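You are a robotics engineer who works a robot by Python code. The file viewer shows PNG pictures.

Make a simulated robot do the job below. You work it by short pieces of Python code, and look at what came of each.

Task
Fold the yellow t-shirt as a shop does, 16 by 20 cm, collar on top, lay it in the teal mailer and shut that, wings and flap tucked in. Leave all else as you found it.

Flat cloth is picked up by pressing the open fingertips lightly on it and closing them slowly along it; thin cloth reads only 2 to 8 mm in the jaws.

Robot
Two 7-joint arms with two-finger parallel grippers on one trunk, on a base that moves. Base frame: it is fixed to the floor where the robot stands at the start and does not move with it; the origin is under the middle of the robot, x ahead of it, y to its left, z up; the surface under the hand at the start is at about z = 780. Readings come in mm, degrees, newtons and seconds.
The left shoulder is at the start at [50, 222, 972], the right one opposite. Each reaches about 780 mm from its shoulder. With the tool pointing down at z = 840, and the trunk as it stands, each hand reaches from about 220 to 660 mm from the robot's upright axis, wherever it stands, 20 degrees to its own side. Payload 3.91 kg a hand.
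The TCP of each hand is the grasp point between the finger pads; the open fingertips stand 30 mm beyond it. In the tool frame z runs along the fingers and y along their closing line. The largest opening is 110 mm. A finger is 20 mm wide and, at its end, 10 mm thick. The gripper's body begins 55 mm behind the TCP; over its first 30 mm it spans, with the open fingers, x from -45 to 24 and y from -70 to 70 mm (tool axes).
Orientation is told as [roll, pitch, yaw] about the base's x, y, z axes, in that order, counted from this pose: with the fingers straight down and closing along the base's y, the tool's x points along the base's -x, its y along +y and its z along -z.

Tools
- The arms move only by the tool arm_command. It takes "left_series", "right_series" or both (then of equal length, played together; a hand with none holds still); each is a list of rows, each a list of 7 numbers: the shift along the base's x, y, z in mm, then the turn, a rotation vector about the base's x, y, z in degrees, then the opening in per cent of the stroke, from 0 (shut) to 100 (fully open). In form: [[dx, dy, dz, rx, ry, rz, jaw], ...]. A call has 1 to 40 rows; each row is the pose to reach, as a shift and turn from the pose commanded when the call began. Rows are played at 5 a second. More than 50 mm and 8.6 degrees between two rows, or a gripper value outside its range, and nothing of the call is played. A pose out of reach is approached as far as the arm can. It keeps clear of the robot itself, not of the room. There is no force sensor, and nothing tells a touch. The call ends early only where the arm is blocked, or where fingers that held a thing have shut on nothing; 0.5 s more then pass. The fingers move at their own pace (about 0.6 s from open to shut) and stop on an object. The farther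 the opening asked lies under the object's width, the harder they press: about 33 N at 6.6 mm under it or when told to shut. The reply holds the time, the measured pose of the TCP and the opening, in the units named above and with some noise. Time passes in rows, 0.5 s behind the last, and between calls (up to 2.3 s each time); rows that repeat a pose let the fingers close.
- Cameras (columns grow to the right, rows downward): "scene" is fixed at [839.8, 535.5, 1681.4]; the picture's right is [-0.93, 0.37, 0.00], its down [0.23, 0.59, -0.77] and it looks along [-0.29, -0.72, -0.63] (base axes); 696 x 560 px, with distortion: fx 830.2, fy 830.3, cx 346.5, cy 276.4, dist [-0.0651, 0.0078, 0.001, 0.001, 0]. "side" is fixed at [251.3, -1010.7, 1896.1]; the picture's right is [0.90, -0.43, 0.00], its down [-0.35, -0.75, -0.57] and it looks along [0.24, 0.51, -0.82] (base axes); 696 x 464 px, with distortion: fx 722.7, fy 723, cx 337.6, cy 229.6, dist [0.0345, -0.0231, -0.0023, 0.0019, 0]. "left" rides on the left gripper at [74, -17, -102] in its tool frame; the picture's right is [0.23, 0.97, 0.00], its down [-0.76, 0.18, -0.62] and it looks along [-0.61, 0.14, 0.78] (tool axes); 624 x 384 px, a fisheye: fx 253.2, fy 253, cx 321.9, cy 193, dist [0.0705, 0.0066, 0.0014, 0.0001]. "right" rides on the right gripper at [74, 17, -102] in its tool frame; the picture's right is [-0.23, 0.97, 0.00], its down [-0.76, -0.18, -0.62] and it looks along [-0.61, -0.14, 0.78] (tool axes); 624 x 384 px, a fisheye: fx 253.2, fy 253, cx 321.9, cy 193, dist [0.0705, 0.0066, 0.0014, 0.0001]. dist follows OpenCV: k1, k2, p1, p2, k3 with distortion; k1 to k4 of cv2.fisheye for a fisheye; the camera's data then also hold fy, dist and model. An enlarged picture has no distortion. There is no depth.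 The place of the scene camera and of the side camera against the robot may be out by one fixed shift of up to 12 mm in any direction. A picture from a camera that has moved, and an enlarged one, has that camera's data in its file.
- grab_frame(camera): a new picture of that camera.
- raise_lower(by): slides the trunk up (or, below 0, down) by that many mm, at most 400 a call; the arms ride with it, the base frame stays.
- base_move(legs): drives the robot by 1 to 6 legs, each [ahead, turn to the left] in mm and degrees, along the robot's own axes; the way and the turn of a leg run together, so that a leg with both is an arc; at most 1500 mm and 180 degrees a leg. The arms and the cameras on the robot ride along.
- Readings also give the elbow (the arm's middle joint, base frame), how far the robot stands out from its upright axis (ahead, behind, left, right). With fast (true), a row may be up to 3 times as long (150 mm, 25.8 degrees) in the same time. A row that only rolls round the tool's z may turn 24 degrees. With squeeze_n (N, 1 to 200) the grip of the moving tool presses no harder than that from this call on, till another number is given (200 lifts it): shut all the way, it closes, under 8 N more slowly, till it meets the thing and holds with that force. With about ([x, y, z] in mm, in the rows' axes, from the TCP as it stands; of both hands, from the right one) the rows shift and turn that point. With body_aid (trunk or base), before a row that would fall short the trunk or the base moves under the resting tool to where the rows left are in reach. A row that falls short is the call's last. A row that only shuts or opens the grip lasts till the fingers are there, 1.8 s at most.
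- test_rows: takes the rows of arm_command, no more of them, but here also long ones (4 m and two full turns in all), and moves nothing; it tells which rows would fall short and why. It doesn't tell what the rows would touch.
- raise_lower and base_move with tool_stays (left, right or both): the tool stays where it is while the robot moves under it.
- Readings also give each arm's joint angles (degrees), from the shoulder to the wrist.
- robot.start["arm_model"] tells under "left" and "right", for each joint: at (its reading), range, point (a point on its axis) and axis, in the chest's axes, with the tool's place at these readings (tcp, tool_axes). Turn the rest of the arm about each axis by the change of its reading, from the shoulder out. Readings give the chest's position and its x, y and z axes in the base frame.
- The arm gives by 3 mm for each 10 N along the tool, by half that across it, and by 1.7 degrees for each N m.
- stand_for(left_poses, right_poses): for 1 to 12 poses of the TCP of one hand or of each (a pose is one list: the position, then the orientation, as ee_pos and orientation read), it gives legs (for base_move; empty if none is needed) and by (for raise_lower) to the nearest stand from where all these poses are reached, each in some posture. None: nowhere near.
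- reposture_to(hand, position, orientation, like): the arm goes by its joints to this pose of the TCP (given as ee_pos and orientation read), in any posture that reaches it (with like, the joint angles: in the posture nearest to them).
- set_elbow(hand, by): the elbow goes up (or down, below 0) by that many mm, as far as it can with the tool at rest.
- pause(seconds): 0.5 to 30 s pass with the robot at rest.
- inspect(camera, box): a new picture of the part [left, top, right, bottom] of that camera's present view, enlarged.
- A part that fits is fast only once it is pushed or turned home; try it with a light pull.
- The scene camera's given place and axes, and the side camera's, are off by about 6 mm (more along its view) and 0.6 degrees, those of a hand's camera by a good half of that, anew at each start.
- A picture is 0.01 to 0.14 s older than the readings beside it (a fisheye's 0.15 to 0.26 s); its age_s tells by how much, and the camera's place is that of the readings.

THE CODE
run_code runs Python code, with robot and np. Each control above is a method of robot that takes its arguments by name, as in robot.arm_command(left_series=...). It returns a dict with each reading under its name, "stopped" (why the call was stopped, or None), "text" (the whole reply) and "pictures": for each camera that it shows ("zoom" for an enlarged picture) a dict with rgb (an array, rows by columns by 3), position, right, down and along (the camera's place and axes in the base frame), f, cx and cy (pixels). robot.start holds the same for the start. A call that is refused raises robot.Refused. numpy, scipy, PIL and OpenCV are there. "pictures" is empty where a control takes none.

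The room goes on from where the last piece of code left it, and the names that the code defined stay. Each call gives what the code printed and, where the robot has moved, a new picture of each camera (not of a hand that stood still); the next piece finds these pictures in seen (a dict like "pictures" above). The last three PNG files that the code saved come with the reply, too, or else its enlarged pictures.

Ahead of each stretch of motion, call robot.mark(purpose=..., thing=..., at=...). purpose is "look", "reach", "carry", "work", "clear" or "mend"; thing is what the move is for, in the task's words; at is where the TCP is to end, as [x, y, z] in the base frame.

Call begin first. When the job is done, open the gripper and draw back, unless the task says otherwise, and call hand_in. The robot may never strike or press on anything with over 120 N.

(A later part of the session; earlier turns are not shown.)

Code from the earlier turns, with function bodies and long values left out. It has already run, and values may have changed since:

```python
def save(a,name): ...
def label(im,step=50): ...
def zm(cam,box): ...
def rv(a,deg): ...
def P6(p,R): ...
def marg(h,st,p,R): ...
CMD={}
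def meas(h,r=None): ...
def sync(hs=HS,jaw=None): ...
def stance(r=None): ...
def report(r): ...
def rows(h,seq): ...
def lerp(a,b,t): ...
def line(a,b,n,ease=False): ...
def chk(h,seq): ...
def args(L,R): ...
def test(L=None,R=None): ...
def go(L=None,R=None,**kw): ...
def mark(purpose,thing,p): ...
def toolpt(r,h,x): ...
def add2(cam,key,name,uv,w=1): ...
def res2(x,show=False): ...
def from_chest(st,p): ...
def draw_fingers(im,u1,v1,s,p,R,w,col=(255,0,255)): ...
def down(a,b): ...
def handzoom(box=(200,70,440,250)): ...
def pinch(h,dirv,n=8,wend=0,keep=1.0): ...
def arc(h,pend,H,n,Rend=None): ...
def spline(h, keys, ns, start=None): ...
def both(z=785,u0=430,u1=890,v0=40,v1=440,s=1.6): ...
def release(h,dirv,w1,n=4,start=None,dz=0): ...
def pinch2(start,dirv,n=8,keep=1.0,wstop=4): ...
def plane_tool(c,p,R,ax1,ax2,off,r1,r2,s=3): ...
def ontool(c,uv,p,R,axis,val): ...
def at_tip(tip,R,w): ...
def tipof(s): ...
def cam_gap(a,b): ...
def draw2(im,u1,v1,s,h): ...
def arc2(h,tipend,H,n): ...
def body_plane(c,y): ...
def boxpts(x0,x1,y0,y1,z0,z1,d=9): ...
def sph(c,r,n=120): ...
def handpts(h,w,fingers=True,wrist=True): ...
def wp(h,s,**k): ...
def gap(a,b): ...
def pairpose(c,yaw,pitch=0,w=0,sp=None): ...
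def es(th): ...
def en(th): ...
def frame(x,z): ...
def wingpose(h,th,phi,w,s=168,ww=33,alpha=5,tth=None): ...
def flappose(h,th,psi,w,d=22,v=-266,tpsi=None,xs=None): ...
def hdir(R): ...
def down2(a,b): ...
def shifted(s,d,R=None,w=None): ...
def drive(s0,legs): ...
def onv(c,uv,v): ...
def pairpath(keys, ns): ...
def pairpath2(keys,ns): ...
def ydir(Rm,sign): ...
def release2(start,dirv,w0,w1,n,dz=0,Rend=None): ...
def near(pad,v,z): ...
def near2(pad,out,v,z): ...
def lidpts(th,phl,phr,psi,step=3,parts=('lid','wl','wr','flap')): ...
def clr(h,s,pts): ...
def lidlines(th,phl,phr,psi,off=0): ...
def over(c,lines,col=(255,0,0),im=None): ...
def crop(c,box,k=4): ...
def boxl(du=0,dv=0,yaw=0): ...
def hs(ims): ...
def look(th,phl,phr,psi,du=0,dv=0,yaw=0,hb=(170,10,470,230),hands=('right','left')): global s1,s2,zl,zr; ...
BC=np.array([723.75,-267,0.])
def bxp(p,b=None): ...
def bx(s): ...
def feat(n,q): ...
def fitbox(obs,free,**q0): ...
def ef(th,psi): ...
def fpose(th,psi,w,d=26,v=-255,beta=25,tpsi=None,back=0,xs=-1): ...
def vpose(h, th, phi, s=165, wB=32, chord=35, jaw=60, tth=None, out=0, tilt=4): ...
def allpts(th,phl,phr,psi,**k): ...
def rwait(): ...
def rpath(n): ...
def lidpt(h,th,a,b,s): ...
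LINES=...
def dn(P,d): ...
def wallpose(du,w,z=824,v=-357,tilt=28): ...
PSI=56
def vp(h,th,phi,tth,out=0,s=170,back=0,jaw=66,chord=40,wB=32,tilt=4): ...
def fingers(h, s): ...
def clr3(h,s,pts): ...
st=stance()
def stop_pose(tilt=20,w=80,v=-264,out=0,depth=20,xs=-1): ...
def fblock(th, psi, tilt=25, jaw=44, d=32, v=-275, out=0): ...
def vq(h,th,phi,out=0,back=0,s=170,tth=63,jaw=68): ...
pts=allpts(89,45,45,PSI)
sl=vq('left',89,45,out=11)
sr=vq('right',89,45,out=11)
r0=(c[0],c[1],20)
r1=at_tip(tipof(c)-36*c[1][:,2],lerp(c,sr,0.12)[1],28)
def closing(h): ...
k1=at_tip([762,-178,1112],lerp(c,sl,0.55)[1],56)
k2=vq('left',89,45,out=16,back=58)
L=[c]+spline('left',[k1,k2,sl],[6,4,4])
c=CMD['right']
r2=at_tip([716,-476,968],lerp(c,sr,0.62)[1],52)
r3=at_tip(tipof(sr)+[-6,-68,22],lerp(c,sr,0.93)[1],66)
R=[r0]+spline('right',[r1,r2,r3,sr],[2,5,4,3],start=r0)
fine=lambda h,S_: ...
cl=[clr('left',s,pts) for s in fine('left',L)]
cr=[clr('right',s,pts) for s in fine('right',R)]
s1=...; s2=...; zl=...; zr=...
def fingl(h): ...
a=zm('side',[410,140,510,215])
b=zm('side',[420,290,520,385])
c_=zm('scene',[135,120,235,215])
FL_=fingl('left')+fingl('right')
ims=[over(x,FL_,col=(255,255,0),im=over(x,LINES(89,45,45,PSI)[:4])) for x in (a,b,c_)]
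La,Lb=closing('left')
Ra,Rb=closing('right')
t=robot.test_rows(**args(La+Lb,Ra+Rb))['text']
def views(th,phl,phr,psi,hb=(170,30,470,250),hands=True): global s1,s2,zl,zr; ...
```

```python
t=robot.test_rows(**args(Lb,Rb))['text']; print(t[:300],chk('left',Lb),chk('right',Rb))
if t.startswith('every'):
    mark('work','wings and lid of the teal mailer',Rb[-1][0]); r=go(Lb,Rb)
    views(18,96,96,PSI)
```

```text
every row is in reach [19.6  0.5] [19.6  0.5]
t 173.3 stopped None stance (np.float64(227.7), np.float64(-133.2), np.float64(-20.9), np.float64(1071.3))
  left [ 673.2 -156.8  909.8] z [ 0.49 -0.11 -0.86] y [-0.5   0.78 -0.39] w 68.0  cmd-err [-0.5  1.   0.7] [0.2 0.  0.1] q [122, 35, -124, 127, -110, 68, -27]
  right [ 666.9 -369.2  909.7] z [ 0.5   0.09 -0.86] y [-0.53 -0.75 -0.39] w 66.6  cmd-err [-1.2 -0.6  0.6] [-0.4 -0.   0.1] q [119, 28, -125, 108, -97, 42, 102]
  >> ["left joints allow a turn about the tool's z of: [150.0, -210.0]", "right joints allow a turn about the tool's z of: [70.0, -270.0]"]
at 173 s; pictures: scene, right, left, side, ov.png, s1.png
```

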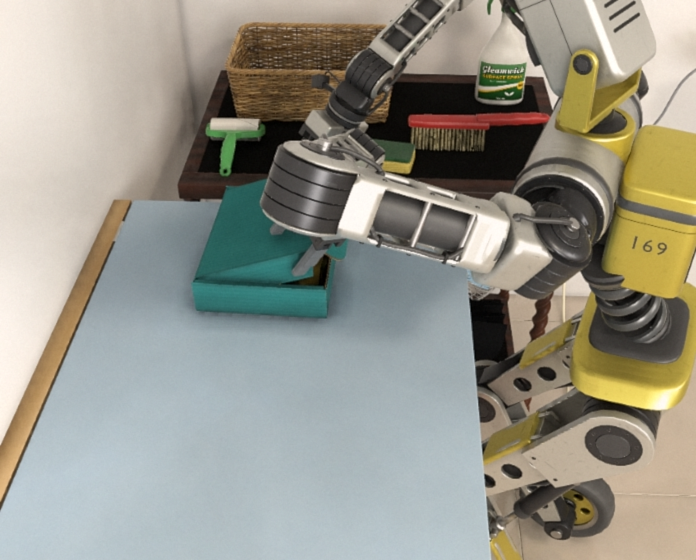

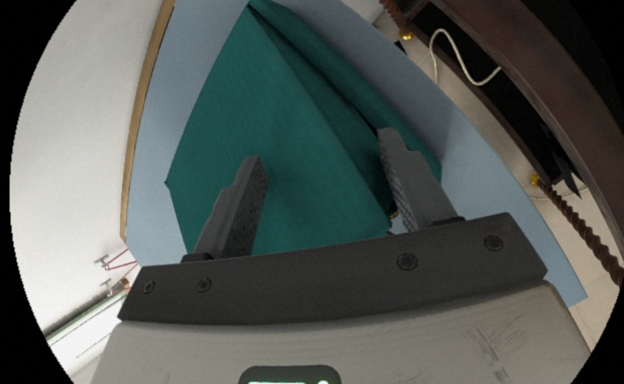

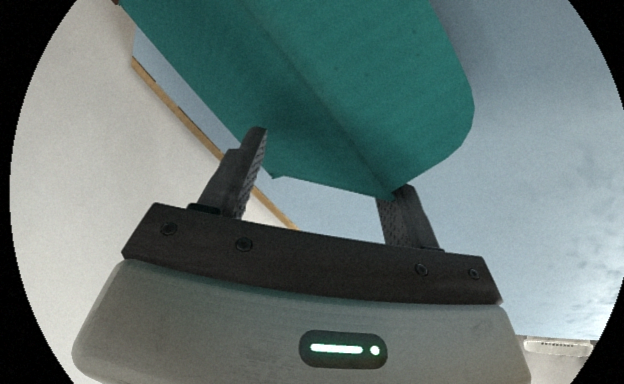

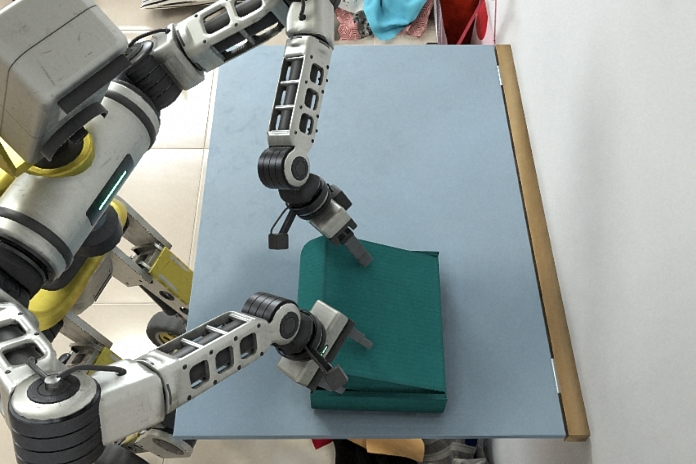

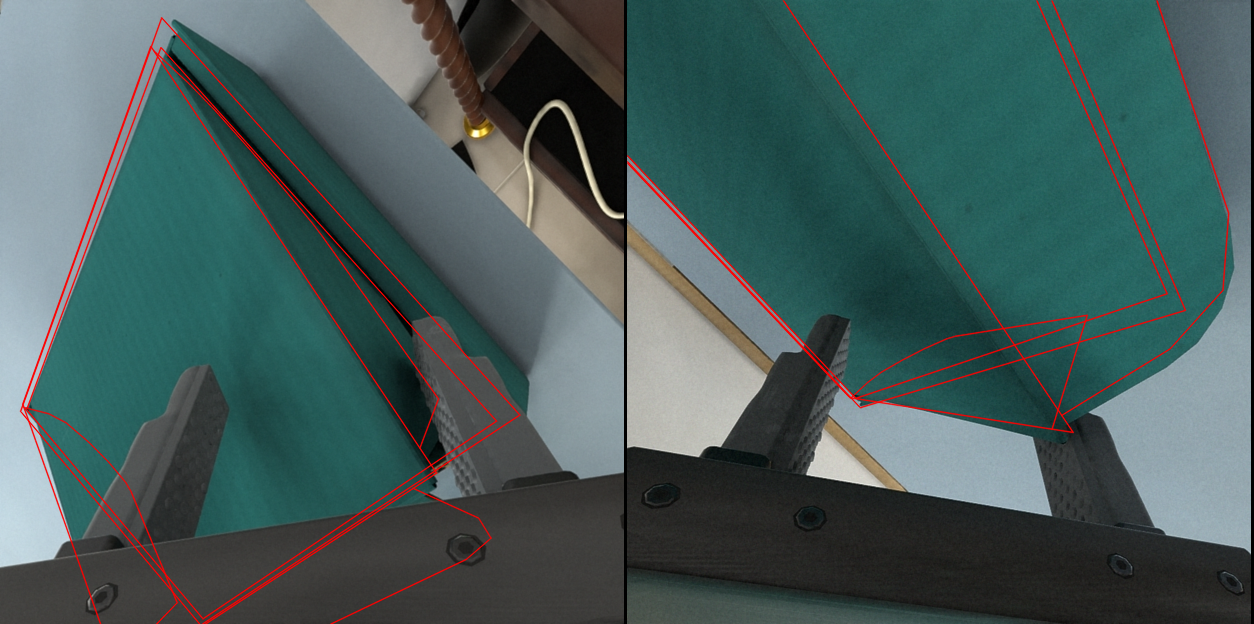

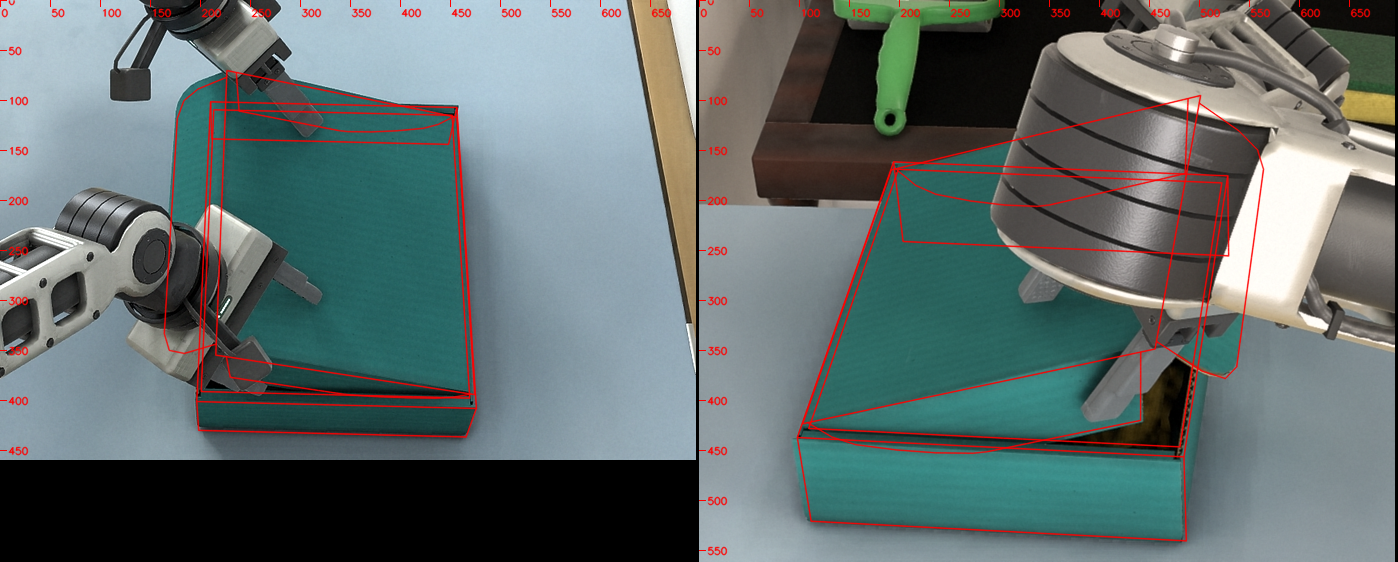

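```python
BX=dict(du=4.0,dv=2.0,yaw=-2.1)
pts=allpts(18.5,90,90,PSI)
c=CMD['left']; sp=stop_pose(tilt=22,w=80,v=-268,out=0.5,depth=20)
l0=(c[0]+[0,7,1],c[1],68); l1=at_tip(tipof(c)+[-4,12,48],lerp(c,sp,0.2)[1],70)
l2=at_tip([790,-225,905],lerp(c,sp,0.75)[1],78); l3=at_tip(tipof(sp)+[3,0,36],sp[1],80)
L=[l0]+spline('left',[l1,l2,l3,sp],[2,4,2,2],start=l0)
c=CMD['right']; R=[(c[0]+[0,-7,0],c[1],68)]*len(L)
print(chk('left',L),tipof(sp),[clr('left',s,pts) for s in L],[round(gap(a,b)) for a,b in zip(L,R)])
def fb(th,psi,tilt,jaw=60,out=0,d=32): return fblock(th,psi,tilt=tilt,jaw=jaw,d=d,v=-272,out=out)
for a in ((18,56,12),(18,80,16),(18,108,20),(11,108,22),(11,90,19)):
    P=fb(*a); Pp=handpts('right',P[2]); print(a,round(gap(sp,P)),round(marg('right',st,*P[:2])),np.round(tipof(P)),clr('right',P,allpts(a[0],90,90,a[1],parts=('lid',))))
t=robot.test_rows(**args(L,R))['text']; print(t[:300])
```

```text
[52.2  5.7] [ 851.10799033 -270.52400422  828.38969214] [3.4, 10.0, 18.9, 18.9, 19.0, 25.0, 29.9, 29.0, 20.2, 9.7, -0.2] [117, 124, 125, 116, 99, 74, 57, 47, 49, 42, 34]
(18, 56, 12) 20 21 [ 640. -267.  894.] 3.0
(18, 80, 16) 15 17 [ 650. -267.  887.] 0.9
(18, 108, 20) 4 18 [ 664. -268.  885.] 4.6
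(11, 108, 22) 16 19 [ 661. -268.  861.] 0.5
(11, 90, 19) 22 18 [ 652. -267.  861.] -0.8
every row is in reach
at 173 s; pictures: scene, side
```

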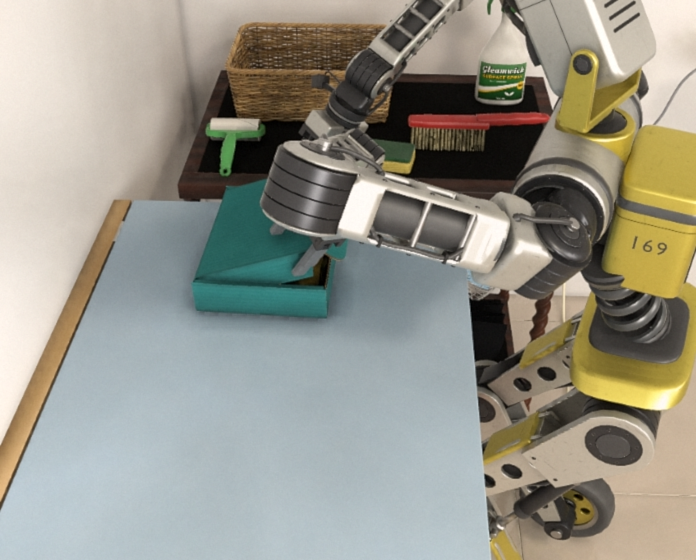

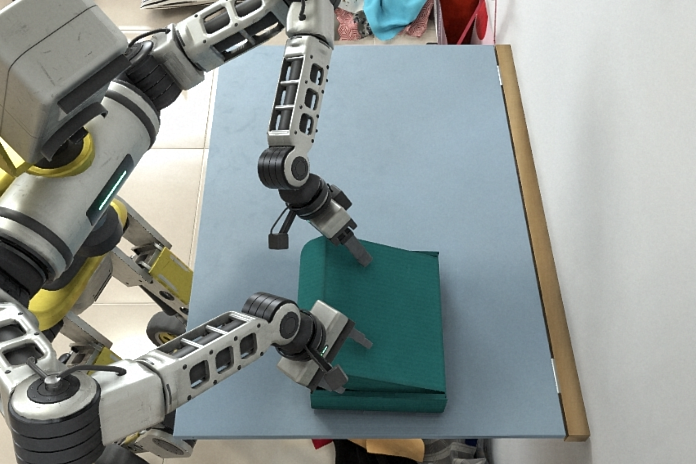

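```python
def fb(th,psi,tilt,jaw=60,out=0,d=32): return fblock(th,psi,tilt=tilt,jaw=jaw,d=d,v=-282,out=out)
c=CMD['left']; sp=stop_pose(tilt=9,w=96,v=-258,out=0.5,depth=22)
l0=(c[0]+[0,7,1],c[1],68); l1=at_tip(tipof(c)+[-4,12,48],lerp(c,sp,0.2)[1],72)
l2=at_tip([790,-220,905],lerp(c,sp,0.75)[1],90); l3=at_tip(tipof(sp)+[5,0,38],sp[1],96)
L=[l0]+spline('left',[l1,l2,l3,sp],[2,4,3,2],start=l0)
c=CMD['right']; R=[(c[0]+[0,-7,0],c[1],68)]*len(L)
print(chk('left',L),tipof(sp),round(marg('left',st,*sp[:2])),[clr('left',s,pts) for s in L],[round(gap(a,b)) for a,b in zip(L,R)])
gs=[round(gap(sp,fb(*a))) for a in ((18,56,12),(18,80,16),(18,108,19),(11,108,22),(11,90,19))]; print(gs)
t=robot.test_rows(**args(L,R))['text']; print(t[:300])
if t.startswith('every') and min(gs)>25 and chk('left',L)[0]<50 and chk('left',L)[1]<8.6:
    mark('reach','back of the teal mailer, to steady it',sp[0]); r=go(L,R)
    views(18,90,90,PSI)
```

```text
[44.5  6.2] [ 848.06144461 -260.40557188  822.91341839] 31 [3.4, 10.5, 19.6, 19.7, 20.2, 26.0, 30.9, 31.1, 27.2, 18.0, 8.2, 1.1] [117, 124, 127, 119, 100, 81, 75, 74, 74, 77, 71, 61]
[47, 42, 31, 41, 45]
every row is in reach
t 176.3 stopped None stance (np.float64(227.8), np.float64(-133.3), np.float64(-20.9), np.float64(1072.1))
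  left [ 842.6 -259.7  852.4] z [ 0.16 -0.   -0.99] y [0.03 1.   0.  ] w 96.8  cmd-err [-0.8  0.5 -0.1] [ 0.1 -0.   0.1] q [96, 6, -114, 44, -76, 73, -125]
  right [ 668.1 -375.8  909.3] z [ 0.5   0.09 -0.86] y [-0.53 -0.75 -0.39] w 66.2  cmd-err [-0.1 -0.1  0.2] [-0.2 -0.   0.1] q [119, 29, -126, 107, -96, 42, 101]
  >> ["left joints allow a turn about the tool's z of: [40.0, -300.0]", "right joints allow a turn about the tool's z of: [70.0, -270.0]"]
at 176 s; pictures: scene, right, left, side, ov.png, s1.png
```

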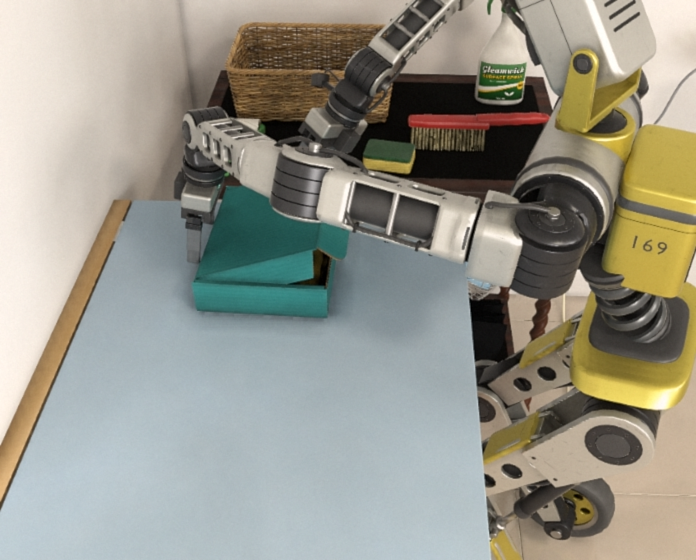

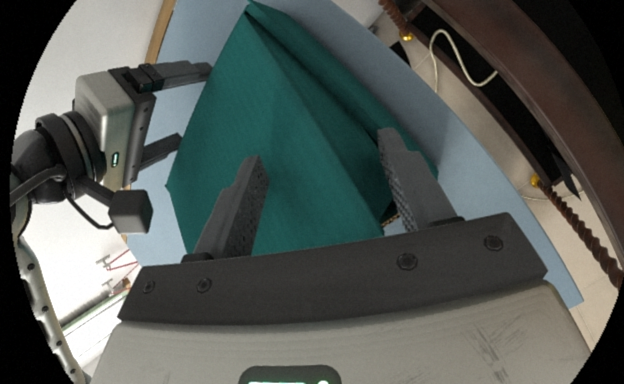

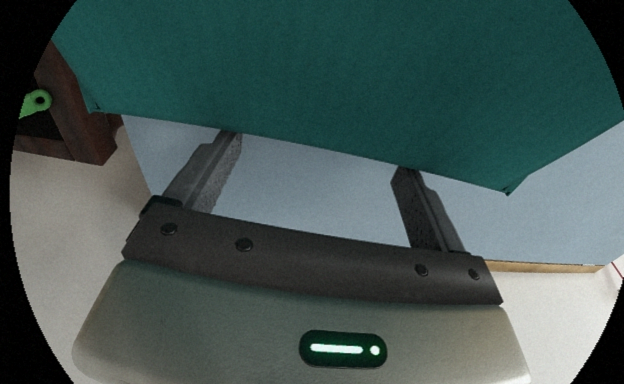

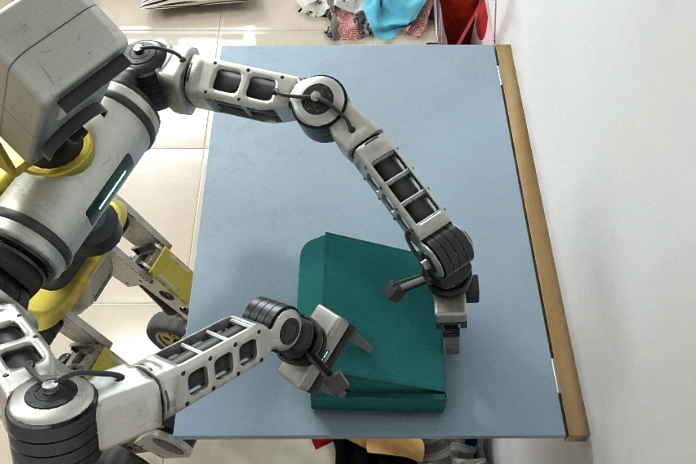

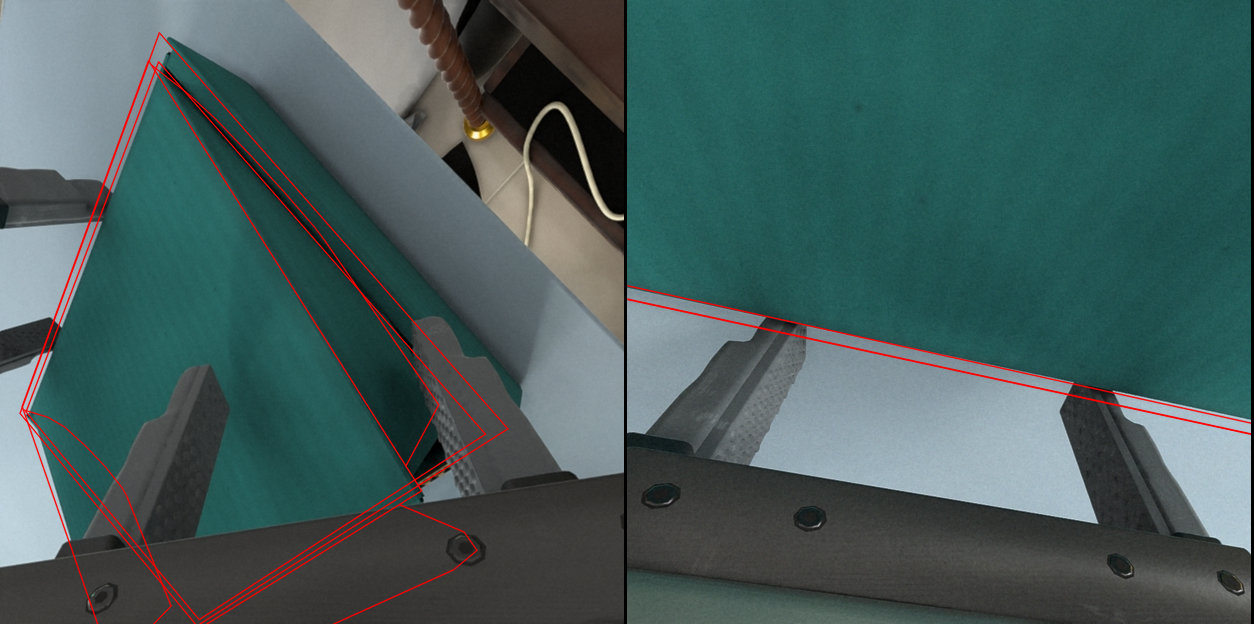

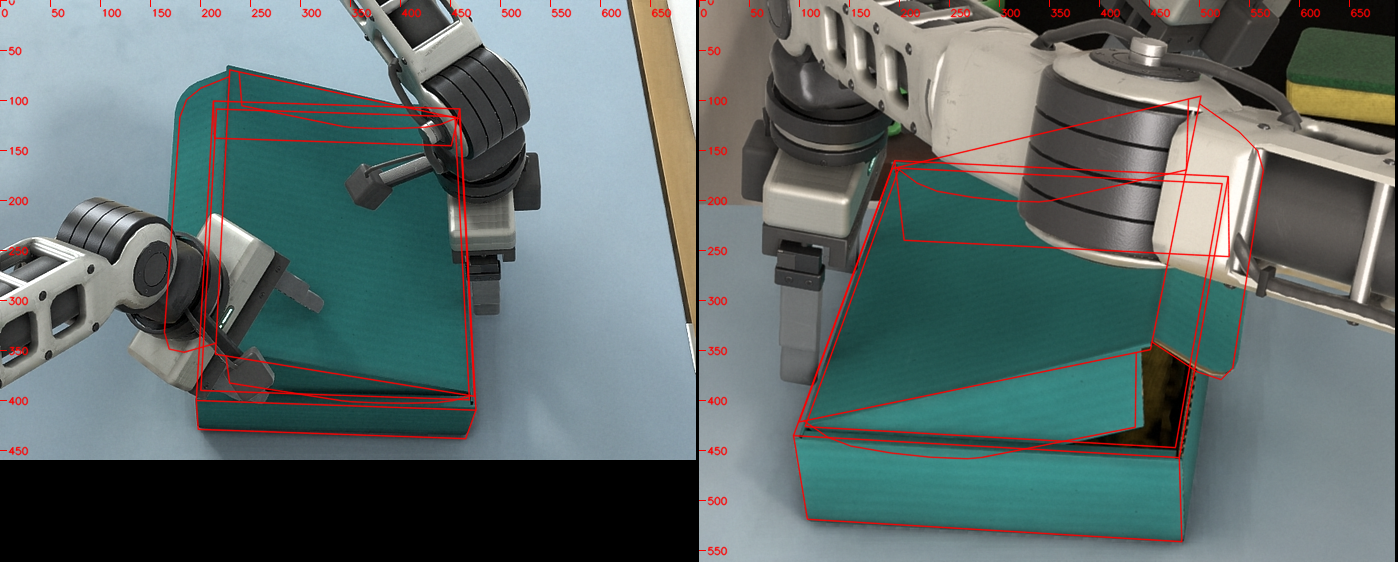

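```python
s2=zm('scene',[265,215,365,320]); s1=zm('side',[290,220,400,330]); s4=zm('side',[300,315,420,415]); zr=zm('right',(210,120,310,200))
save(hs([label(over(s1,LINES(18,90,90,PSI))),label(over(s2,LINES(18,90,90,PSI)))]),'s1.png')
save(hs([label(over(s4,fingl('right'),col=(255,255,0),im=over(s4,LINES(18,90,90,PSI)))),label(zr['rgb'])]),'s2.png')
print([clr3('right',meas('right'),allpts(t,90,90,PSI,step=1.5)) for t in (18,19,20)])
```

```text
[[4.3, 3.8, 37.5], [1.8, 3.8, 35.1], [-0.5, 3.8, 32.8]]
at 176 s; pictures: s1.png, s2.png
```

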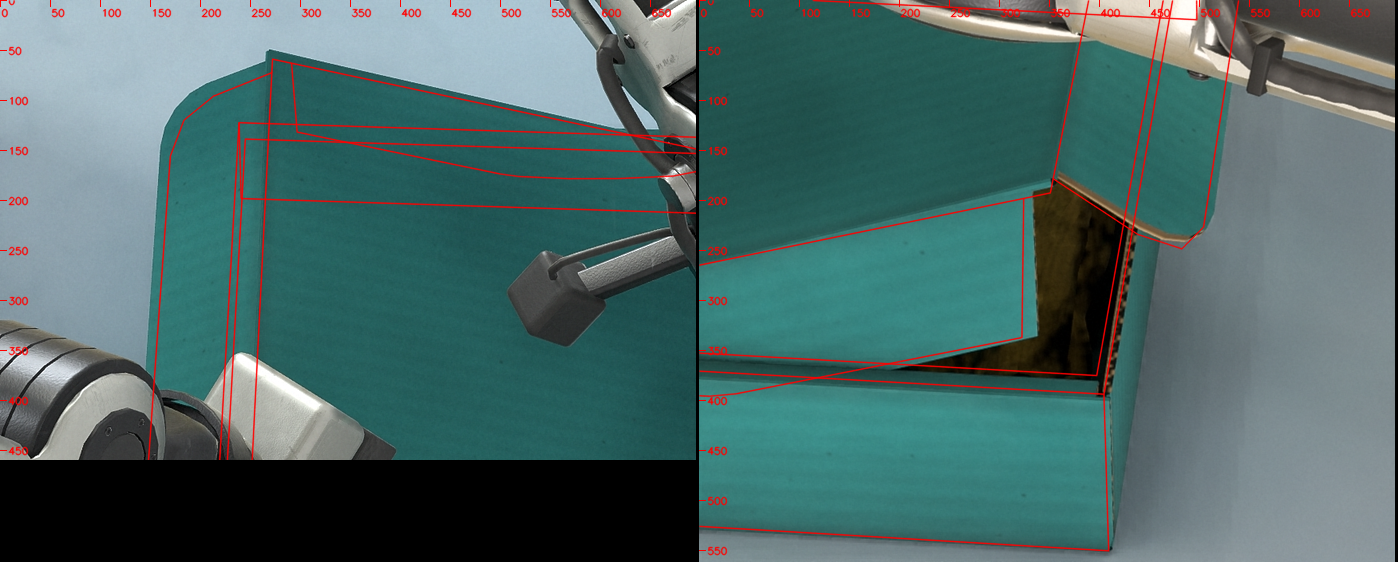

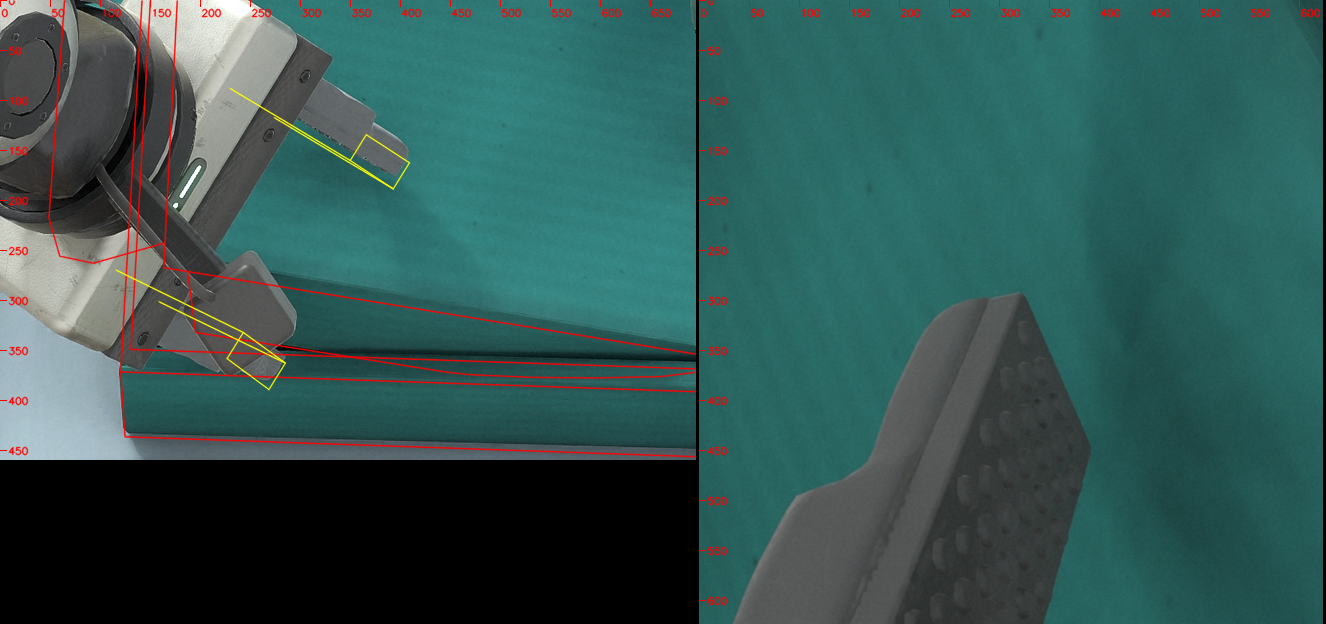

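```python
BX=dict(du=3.0,dv=2.0,yaw=-2.1)
pts=allpts(18,90,90,53)
c=CMD['right']; f0=fb(18,53,12,out=4)
k1=at_tip(tipof(c)+[-18,4,42],lerp(c,f0,0.3)[1],66); k2=at_tip(tipof(f0)+[-2,-14,20],lerp(c,f0,0.9)[1],60)
R=spline('right',[k1,k2,f0],[3,4,2])
print(chk('right',R),[clr('right',s,pts) for s in R],[round(gap(CMD['left'],s)) for s in R])
R2=[]; sw=((58,12.5,3),(66,14,3.5),(75,15.5,4.5),(84,17,5),(93,18,5.5),(101,18.7,6),(107,19,6),(110,19.2,6))
for ps,tl,du in sw:
    BX['du']=du; P=fb(18,ps,tl); R2.append(P); print(ps,clr('right',P,allpts(18,90,90,ps,parts=('lid',))),round(gap(CMD['left'],P)),end='; ')
t=robot.test_rows(**args(None,R+R2))['text']; print(t[:300],chk('right',R+R2))
if t.startswith('every') and chk('right',R+R2)[1]<8.6 and min(clr('right',s,pts) for s in R)>1.5:
    mark('reach','flap of the teal mailer',f0[0]); r=go(None,R)
    mark('work','flap of the teal mailer',R2[-1][0]); r=go(None,R2)
    zr=zm('right',(170,10,470,250)); s2=zm('scene',[255,205,375,325]); s1=zm('side',[285,225,465,425])
    save(hs([label(over(c,LINES(18,90,90,108))) for c in (s1,s2)]),'s1.png'); save(hs([zr['rgb'],over(zr,LINES(18,90,90,108))]),'ov.png')
```

```text
[26.7  8.2] [1.6, 0.1, 1.7, 5.7, 11.3, 17.2, 19.9, 14.8, 4.0] [58, 58, 59, 57, 52, 50, 50, 50, 50]
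58 2.7 48; 66 1.8 46; 75 1.2 43; 84 1.6 40; 93 1.8 36; 101 2.8 32; 107 3.7 29; 110 4.3 28; every row is in reach [26.7  8.2]
at 176 s; pictures: scene, side
```

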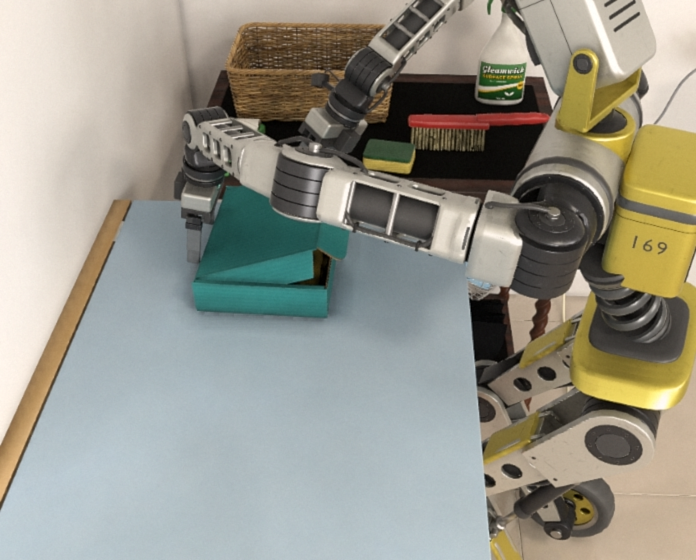

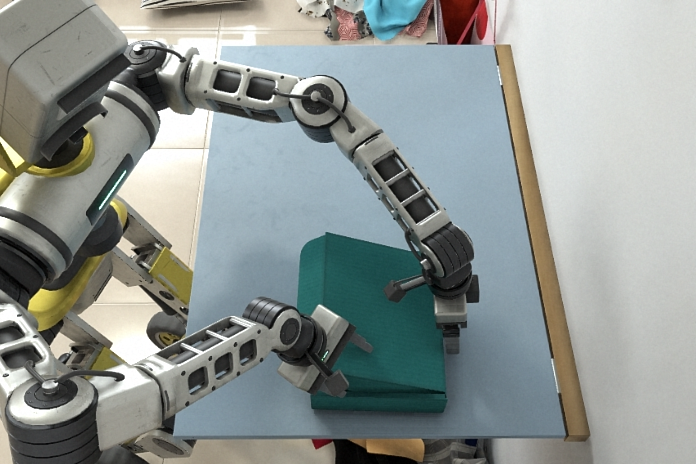

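```python
BX=dict(du=3.0,dv=2.0,yaw=-2.1)
k1=at_tip(tipof(c)+[-18,-8,44],lerp(c,f0,0.28)[1],66)
R=spline('right',[k1,k2,f0],[3,4,2])
cl=[clr('right',s,pts) for s in fine('right',R)]
t=robot.test_rows(**args(None,R+R2))['text']; print(t[:300],chk('right',R+R2),cl)
if t.startswith('every') and chk('right',R+R2)[1]<8.6 and min(cl)>2.5:
    mark('reach','flap of the teal mailer',f0[0]); r=go(None,R)
    mark('work','flap of the teal mailer',R2[-1][0]); r=go(None,R2)
    BX['du']=6
    zr=zm('right',(170,10,470,250)); s2=zm('scene',[255,205,375,325]); s1=zm('side',[285,225,465,425])
    save(hs([label(over(c,LINES(18,90,90,108))) for c in (s1,s2)]),'s1.png'); save(hs([zr['rgb'],over(zr,LINES(18,90,90,108))]),'ov.png')
```

```text
every row is in reach [31.7  8.5] [5.2, 6.1, 6.9, 6.9, 6.7, 7.1, 7.1, 7.5, 8.1, 5.3, 6.5, 7.4, 8.4, 9.8, 12.1, 14.0, 15.9, 17.7, 18.4, 19.2, 19.9, 18.2, 16.4, 14.6, 11.1, 7.5, 4.0]
t 178.6 stopped None stance (np.float64(227.8), np.float64(-133.3), np.float64(-20.9), np.float64(1071.3))
  left [ 842.6 -259.7  852.8] z [ 0.16 -0.01 -0.99] y [ 0.03  1.   -0.  ] w 96.8  cmd-err [-0.8  0.5  0.3] [-0.  -0.1  0.1] q [96, 6, -114, 44, -76, 73, -125]
  right [ 628.9 -276.2  927.6] z [ 0.21 -0.01 -0.98] y [-0.98  0.03 -0.21] w 60.5  cmd-err [-0.7  0.2 -0.5] [-0.  -0.2  0.1] q [123, 10, -120, 101, -70, 59, 152]
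  >> ["right joints allow a turn about the tool's z of: [50.0, -320.0]"]
t 180.5 stopped None stance (np.float64(227.7), np.float64(-133.4), np.float64(-20.9), np.float64(1071.3))
  left [ 844.2 -259.1  853. ] z [ 0.16 -0.   -0.99] y [0.03 1.   0.  ] w 96.8  cmd-err [0.8 1.1 0.5] [ 0.1 -0.3  0.3] q [96, 6, -114, 44, -77, 73, -125]
  right [ 654.7 -277.3  912. ] z [ 0.32 -0.01 -0.95] y [-0.95  0.03 -0.32] w 61.2  cmd-err [-2.2  0.1 -0.5] [0.  0.8 0.1] q [122, 8, -122, 100, -78, 52, 156]
  >> ["right joints allow a turn about the tool's z of: [40.0, -330.0]"]
at 180 s; pictures: scene, right, side, s1.png, ov.png
```

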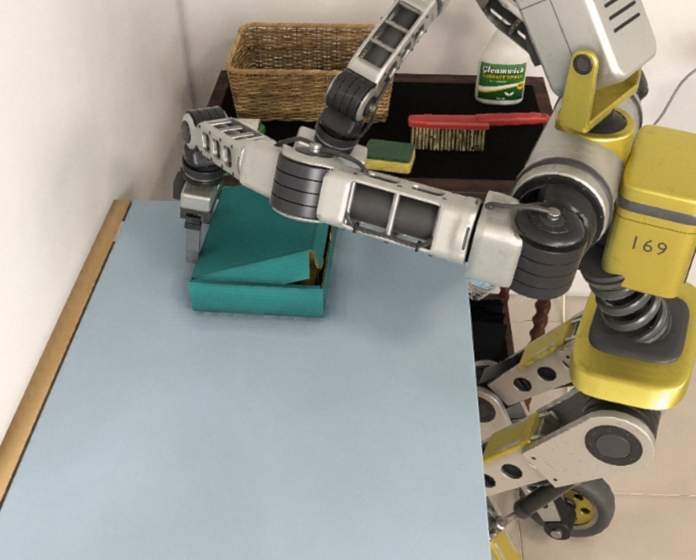

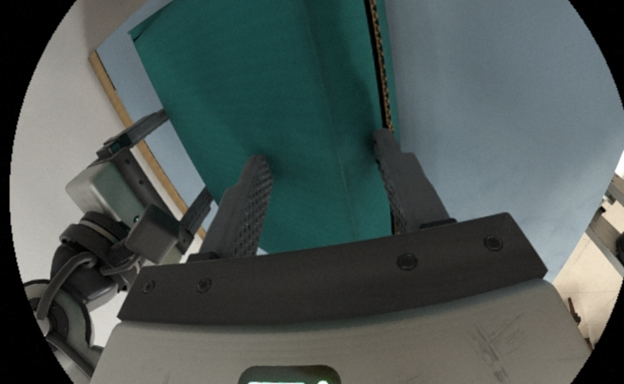

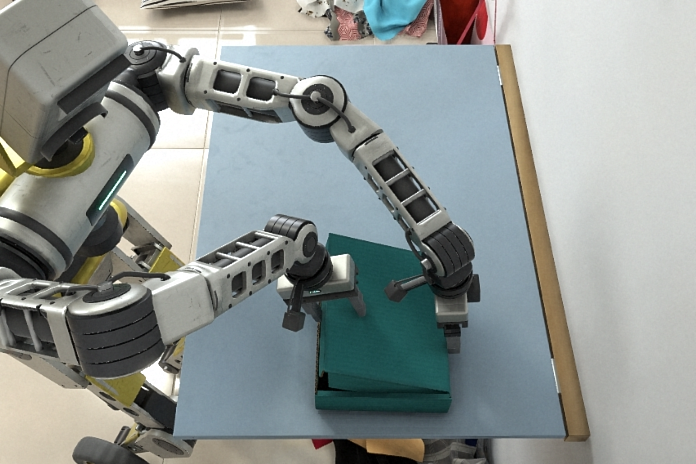

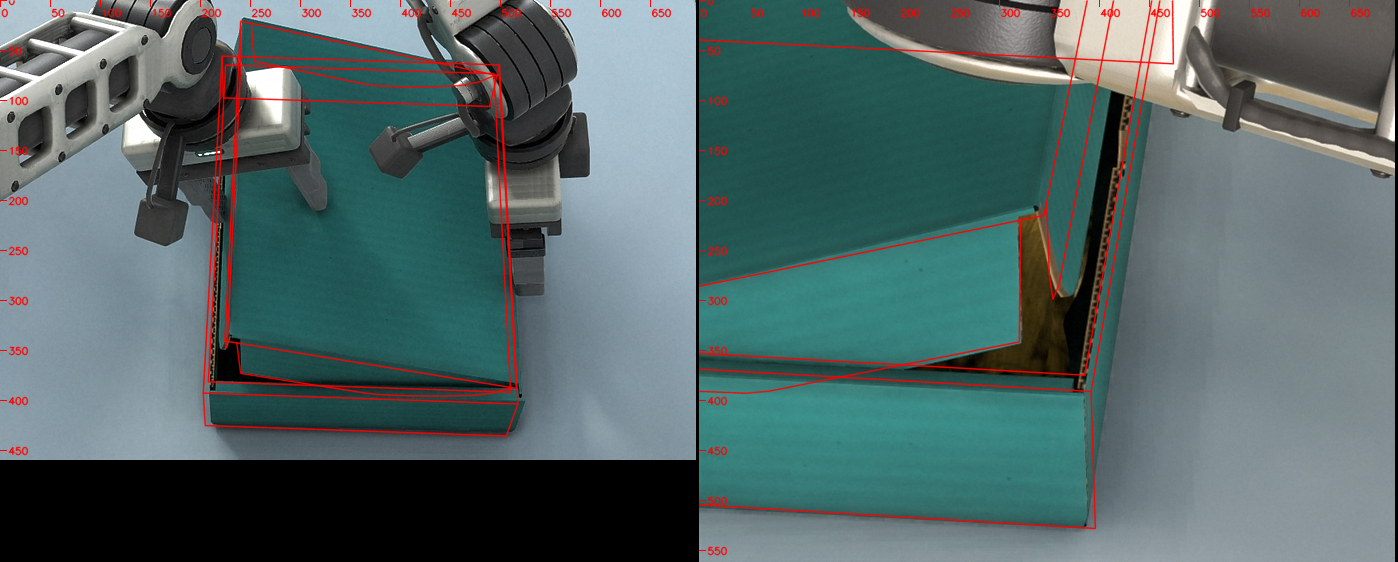

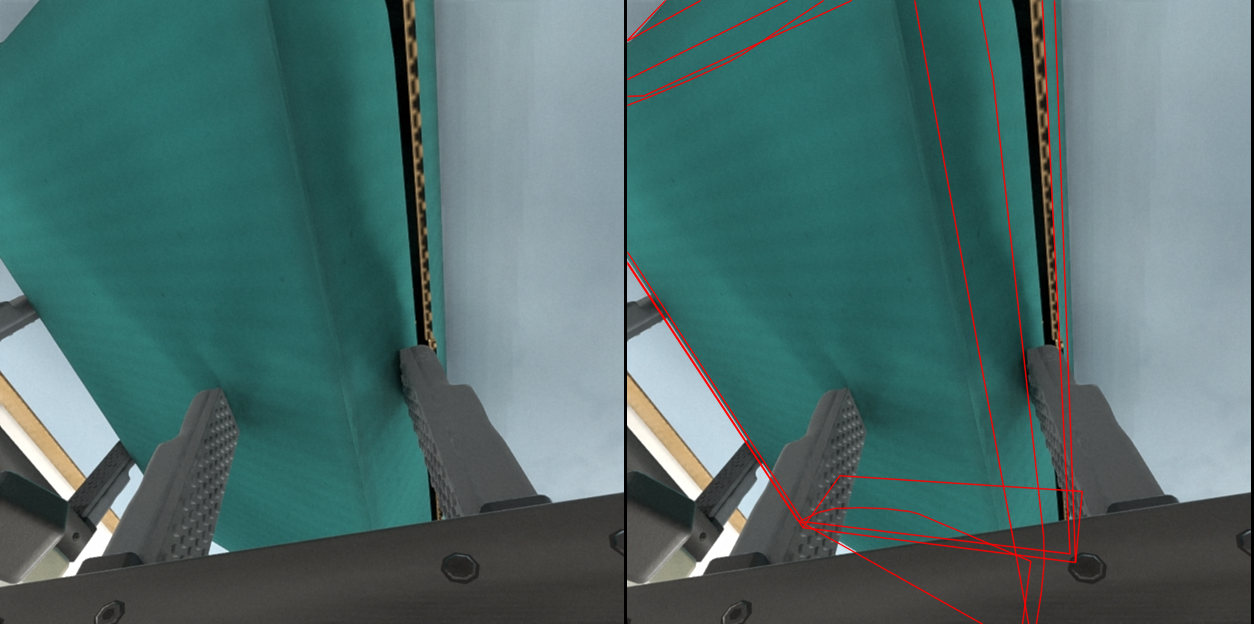

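```python
s3=zm('scene',[285,235,345,300]); s4=zm('side',[300,350,360,410])
def feat2(n,q):
    return feat(n,q)
obs=[(s2,'FL',(1083-699,391)),(s2,'FLb',(1086-699,527)),(s2,'fl',(1036-699,213)),(s1,'FR',(208,391)),(s1,'BR',(524,400)),(s1,'fr',(231,338))]
q=fitbox(obs,['du','dv','yaw','th'],th=18,psi=98)
BXs=dict(BX); BX=dict(du=q['du'],dv=2.0,yaw=q['yaw'])
ims=[]
for c_ in (s3,s4,zr):
    im=over(c_,LINES(18,90,90,95)[3:6]); im=over(c_,LINES(18,90,90,105)[3:4],col=(255,255,0),im=im); ims.append(label(im))
save(hs(ims[:2]),'s1.png'); save(hs([ims[2],label(s3['rgb'])]),'s2.png')
p,Rm,w=meas('right'); B=p+30*Rm[:,2]+np.sign(-Rm[0,1])*Rm[:,1]*w/2; print('near finger edge',B.round(1), 'in box frame',((B-BC-[BX['du'],BX['dv'],0])@rv([0,0,1],BX['yaw'])+BC).round(1))
```

```text
{'du': 9.8, 'dv': 3.0, 'yaw': -1.7, 'th': 17.1} [[-0.4, 0.1], [0.1, 0.5], [1.2, -0.0], [1.1, 0.8], [0.1, 0.8], [-0.5, -2.7]]
near finger edge [ 635.2 -276.6  873.9] in box frame [ 625.8 -281.6  873.9]
at 180 s; pictures: s1.png, s2.png
```

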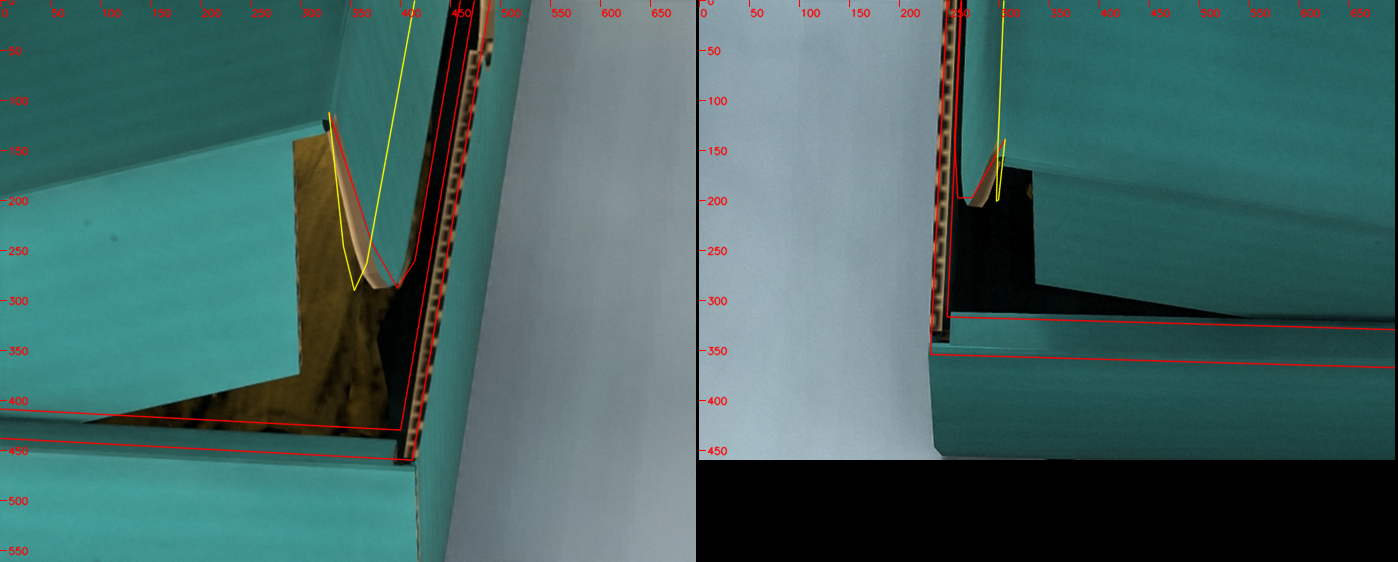

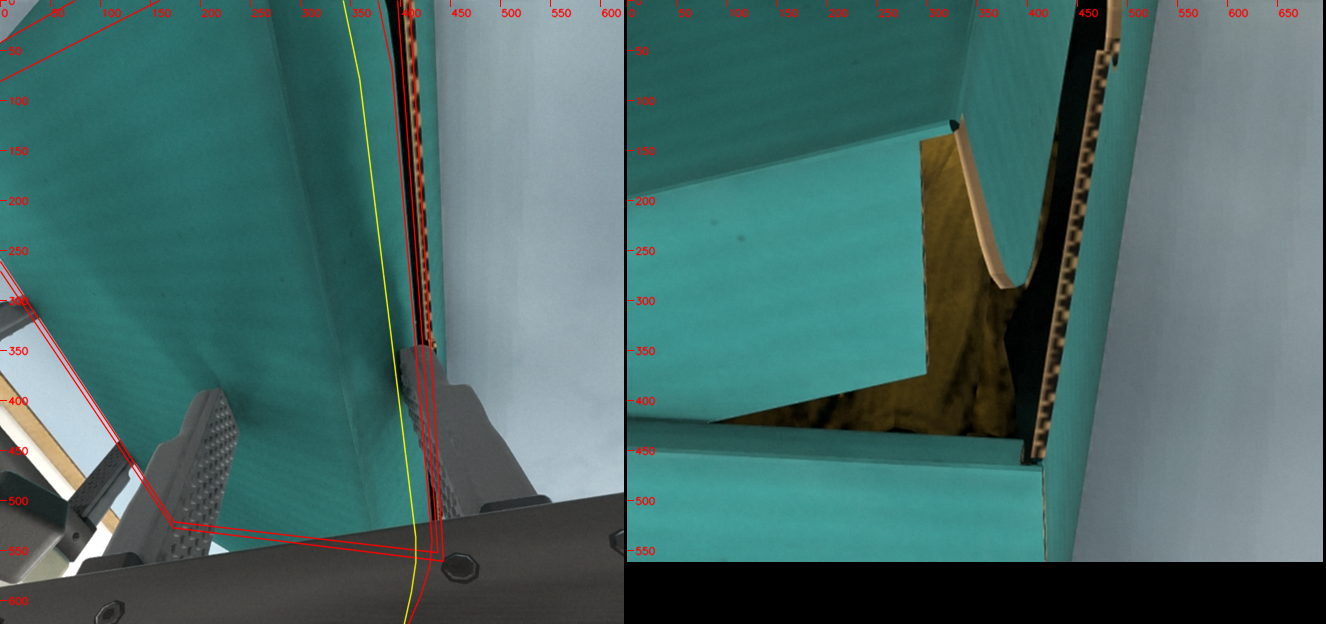

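```python
BX=dict(du=6,dv=2.0,yaw=-2.1); R=[]
for th,ps,tl,du in ((18,110,19,9.5),(17.6,110,18.8,12.5),(16,110,19.2,12.8),(13.6,109.5,20.5,12.8),(11.4,108.5,22,12.8)):
    BX['du']=du; P=fb(th,ps,tl); R.append(P); BX['du']=10
    print(th,clr('right',P,allpts(th,90,90,ps,parts=('lid',),step=1.5)),round(gap(CMD['left'],P)),wp('right',P)[:,2].min().round(1),end='; ')
t=robot.test_rows(**args(None,R))['text']; print(t[:300],chk('right',R))
if t.startswith('every'):
    mark('work','flap of the teal mailer',R[-1][0]); r=go(None,R)
    BX=dict(du=10,dv=2.0,yaw=-1.7)
    zr=zm('right',(170,10,470,250)); s2=zm('scene',[265,225,355,320]); s1=zm('side',[285,225,465,425])
    save(hs([label(over(c,LINES(11.4,90,90,104))) for c in (s1,s2)]),'s1.png'); save(hs([zr['rgb'],s2['rgb']]),'ov.png')
```

```text
18 3.9 25 871.1; 17.6 4.3 22 869.7; 16 3.3 25 864.2; 13.6 2.2 30 855.7; 11.4 1.3 32 847.8; every row is in reach [8.1 1.5]
t 181.7 stopped None stance (np.float64(227.7), np.float64(-133.3), np.float64(-20.9), np.float64(1071.3))
  left [ 844.3 -258.9  853.1] z [ 0.16 -0.01 -0.99] y [0.03 1.   0.  ] w 96.8  cmd-err [1.  1.3 0.6] [-0.  -0.3  0.3] q [96, 6, -114, 44, -77, 73, -125]
  right [ 656.8 -276.8  891.6] z [ 0.37 -0.02 -0.93] y [-0.93  0.03 -0.37] w 61.2  cmd-err [-1.9  0.4  1. ] [-0.2  0.5  0.2] q [121, 6, -125, 102, -85, 48, 162]
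  >> ["right joints allow a turn about the tool's z of: [10.0, -330.0]"]
at 182 s; pictures: scene, right, side, s1.png, ov.png
```

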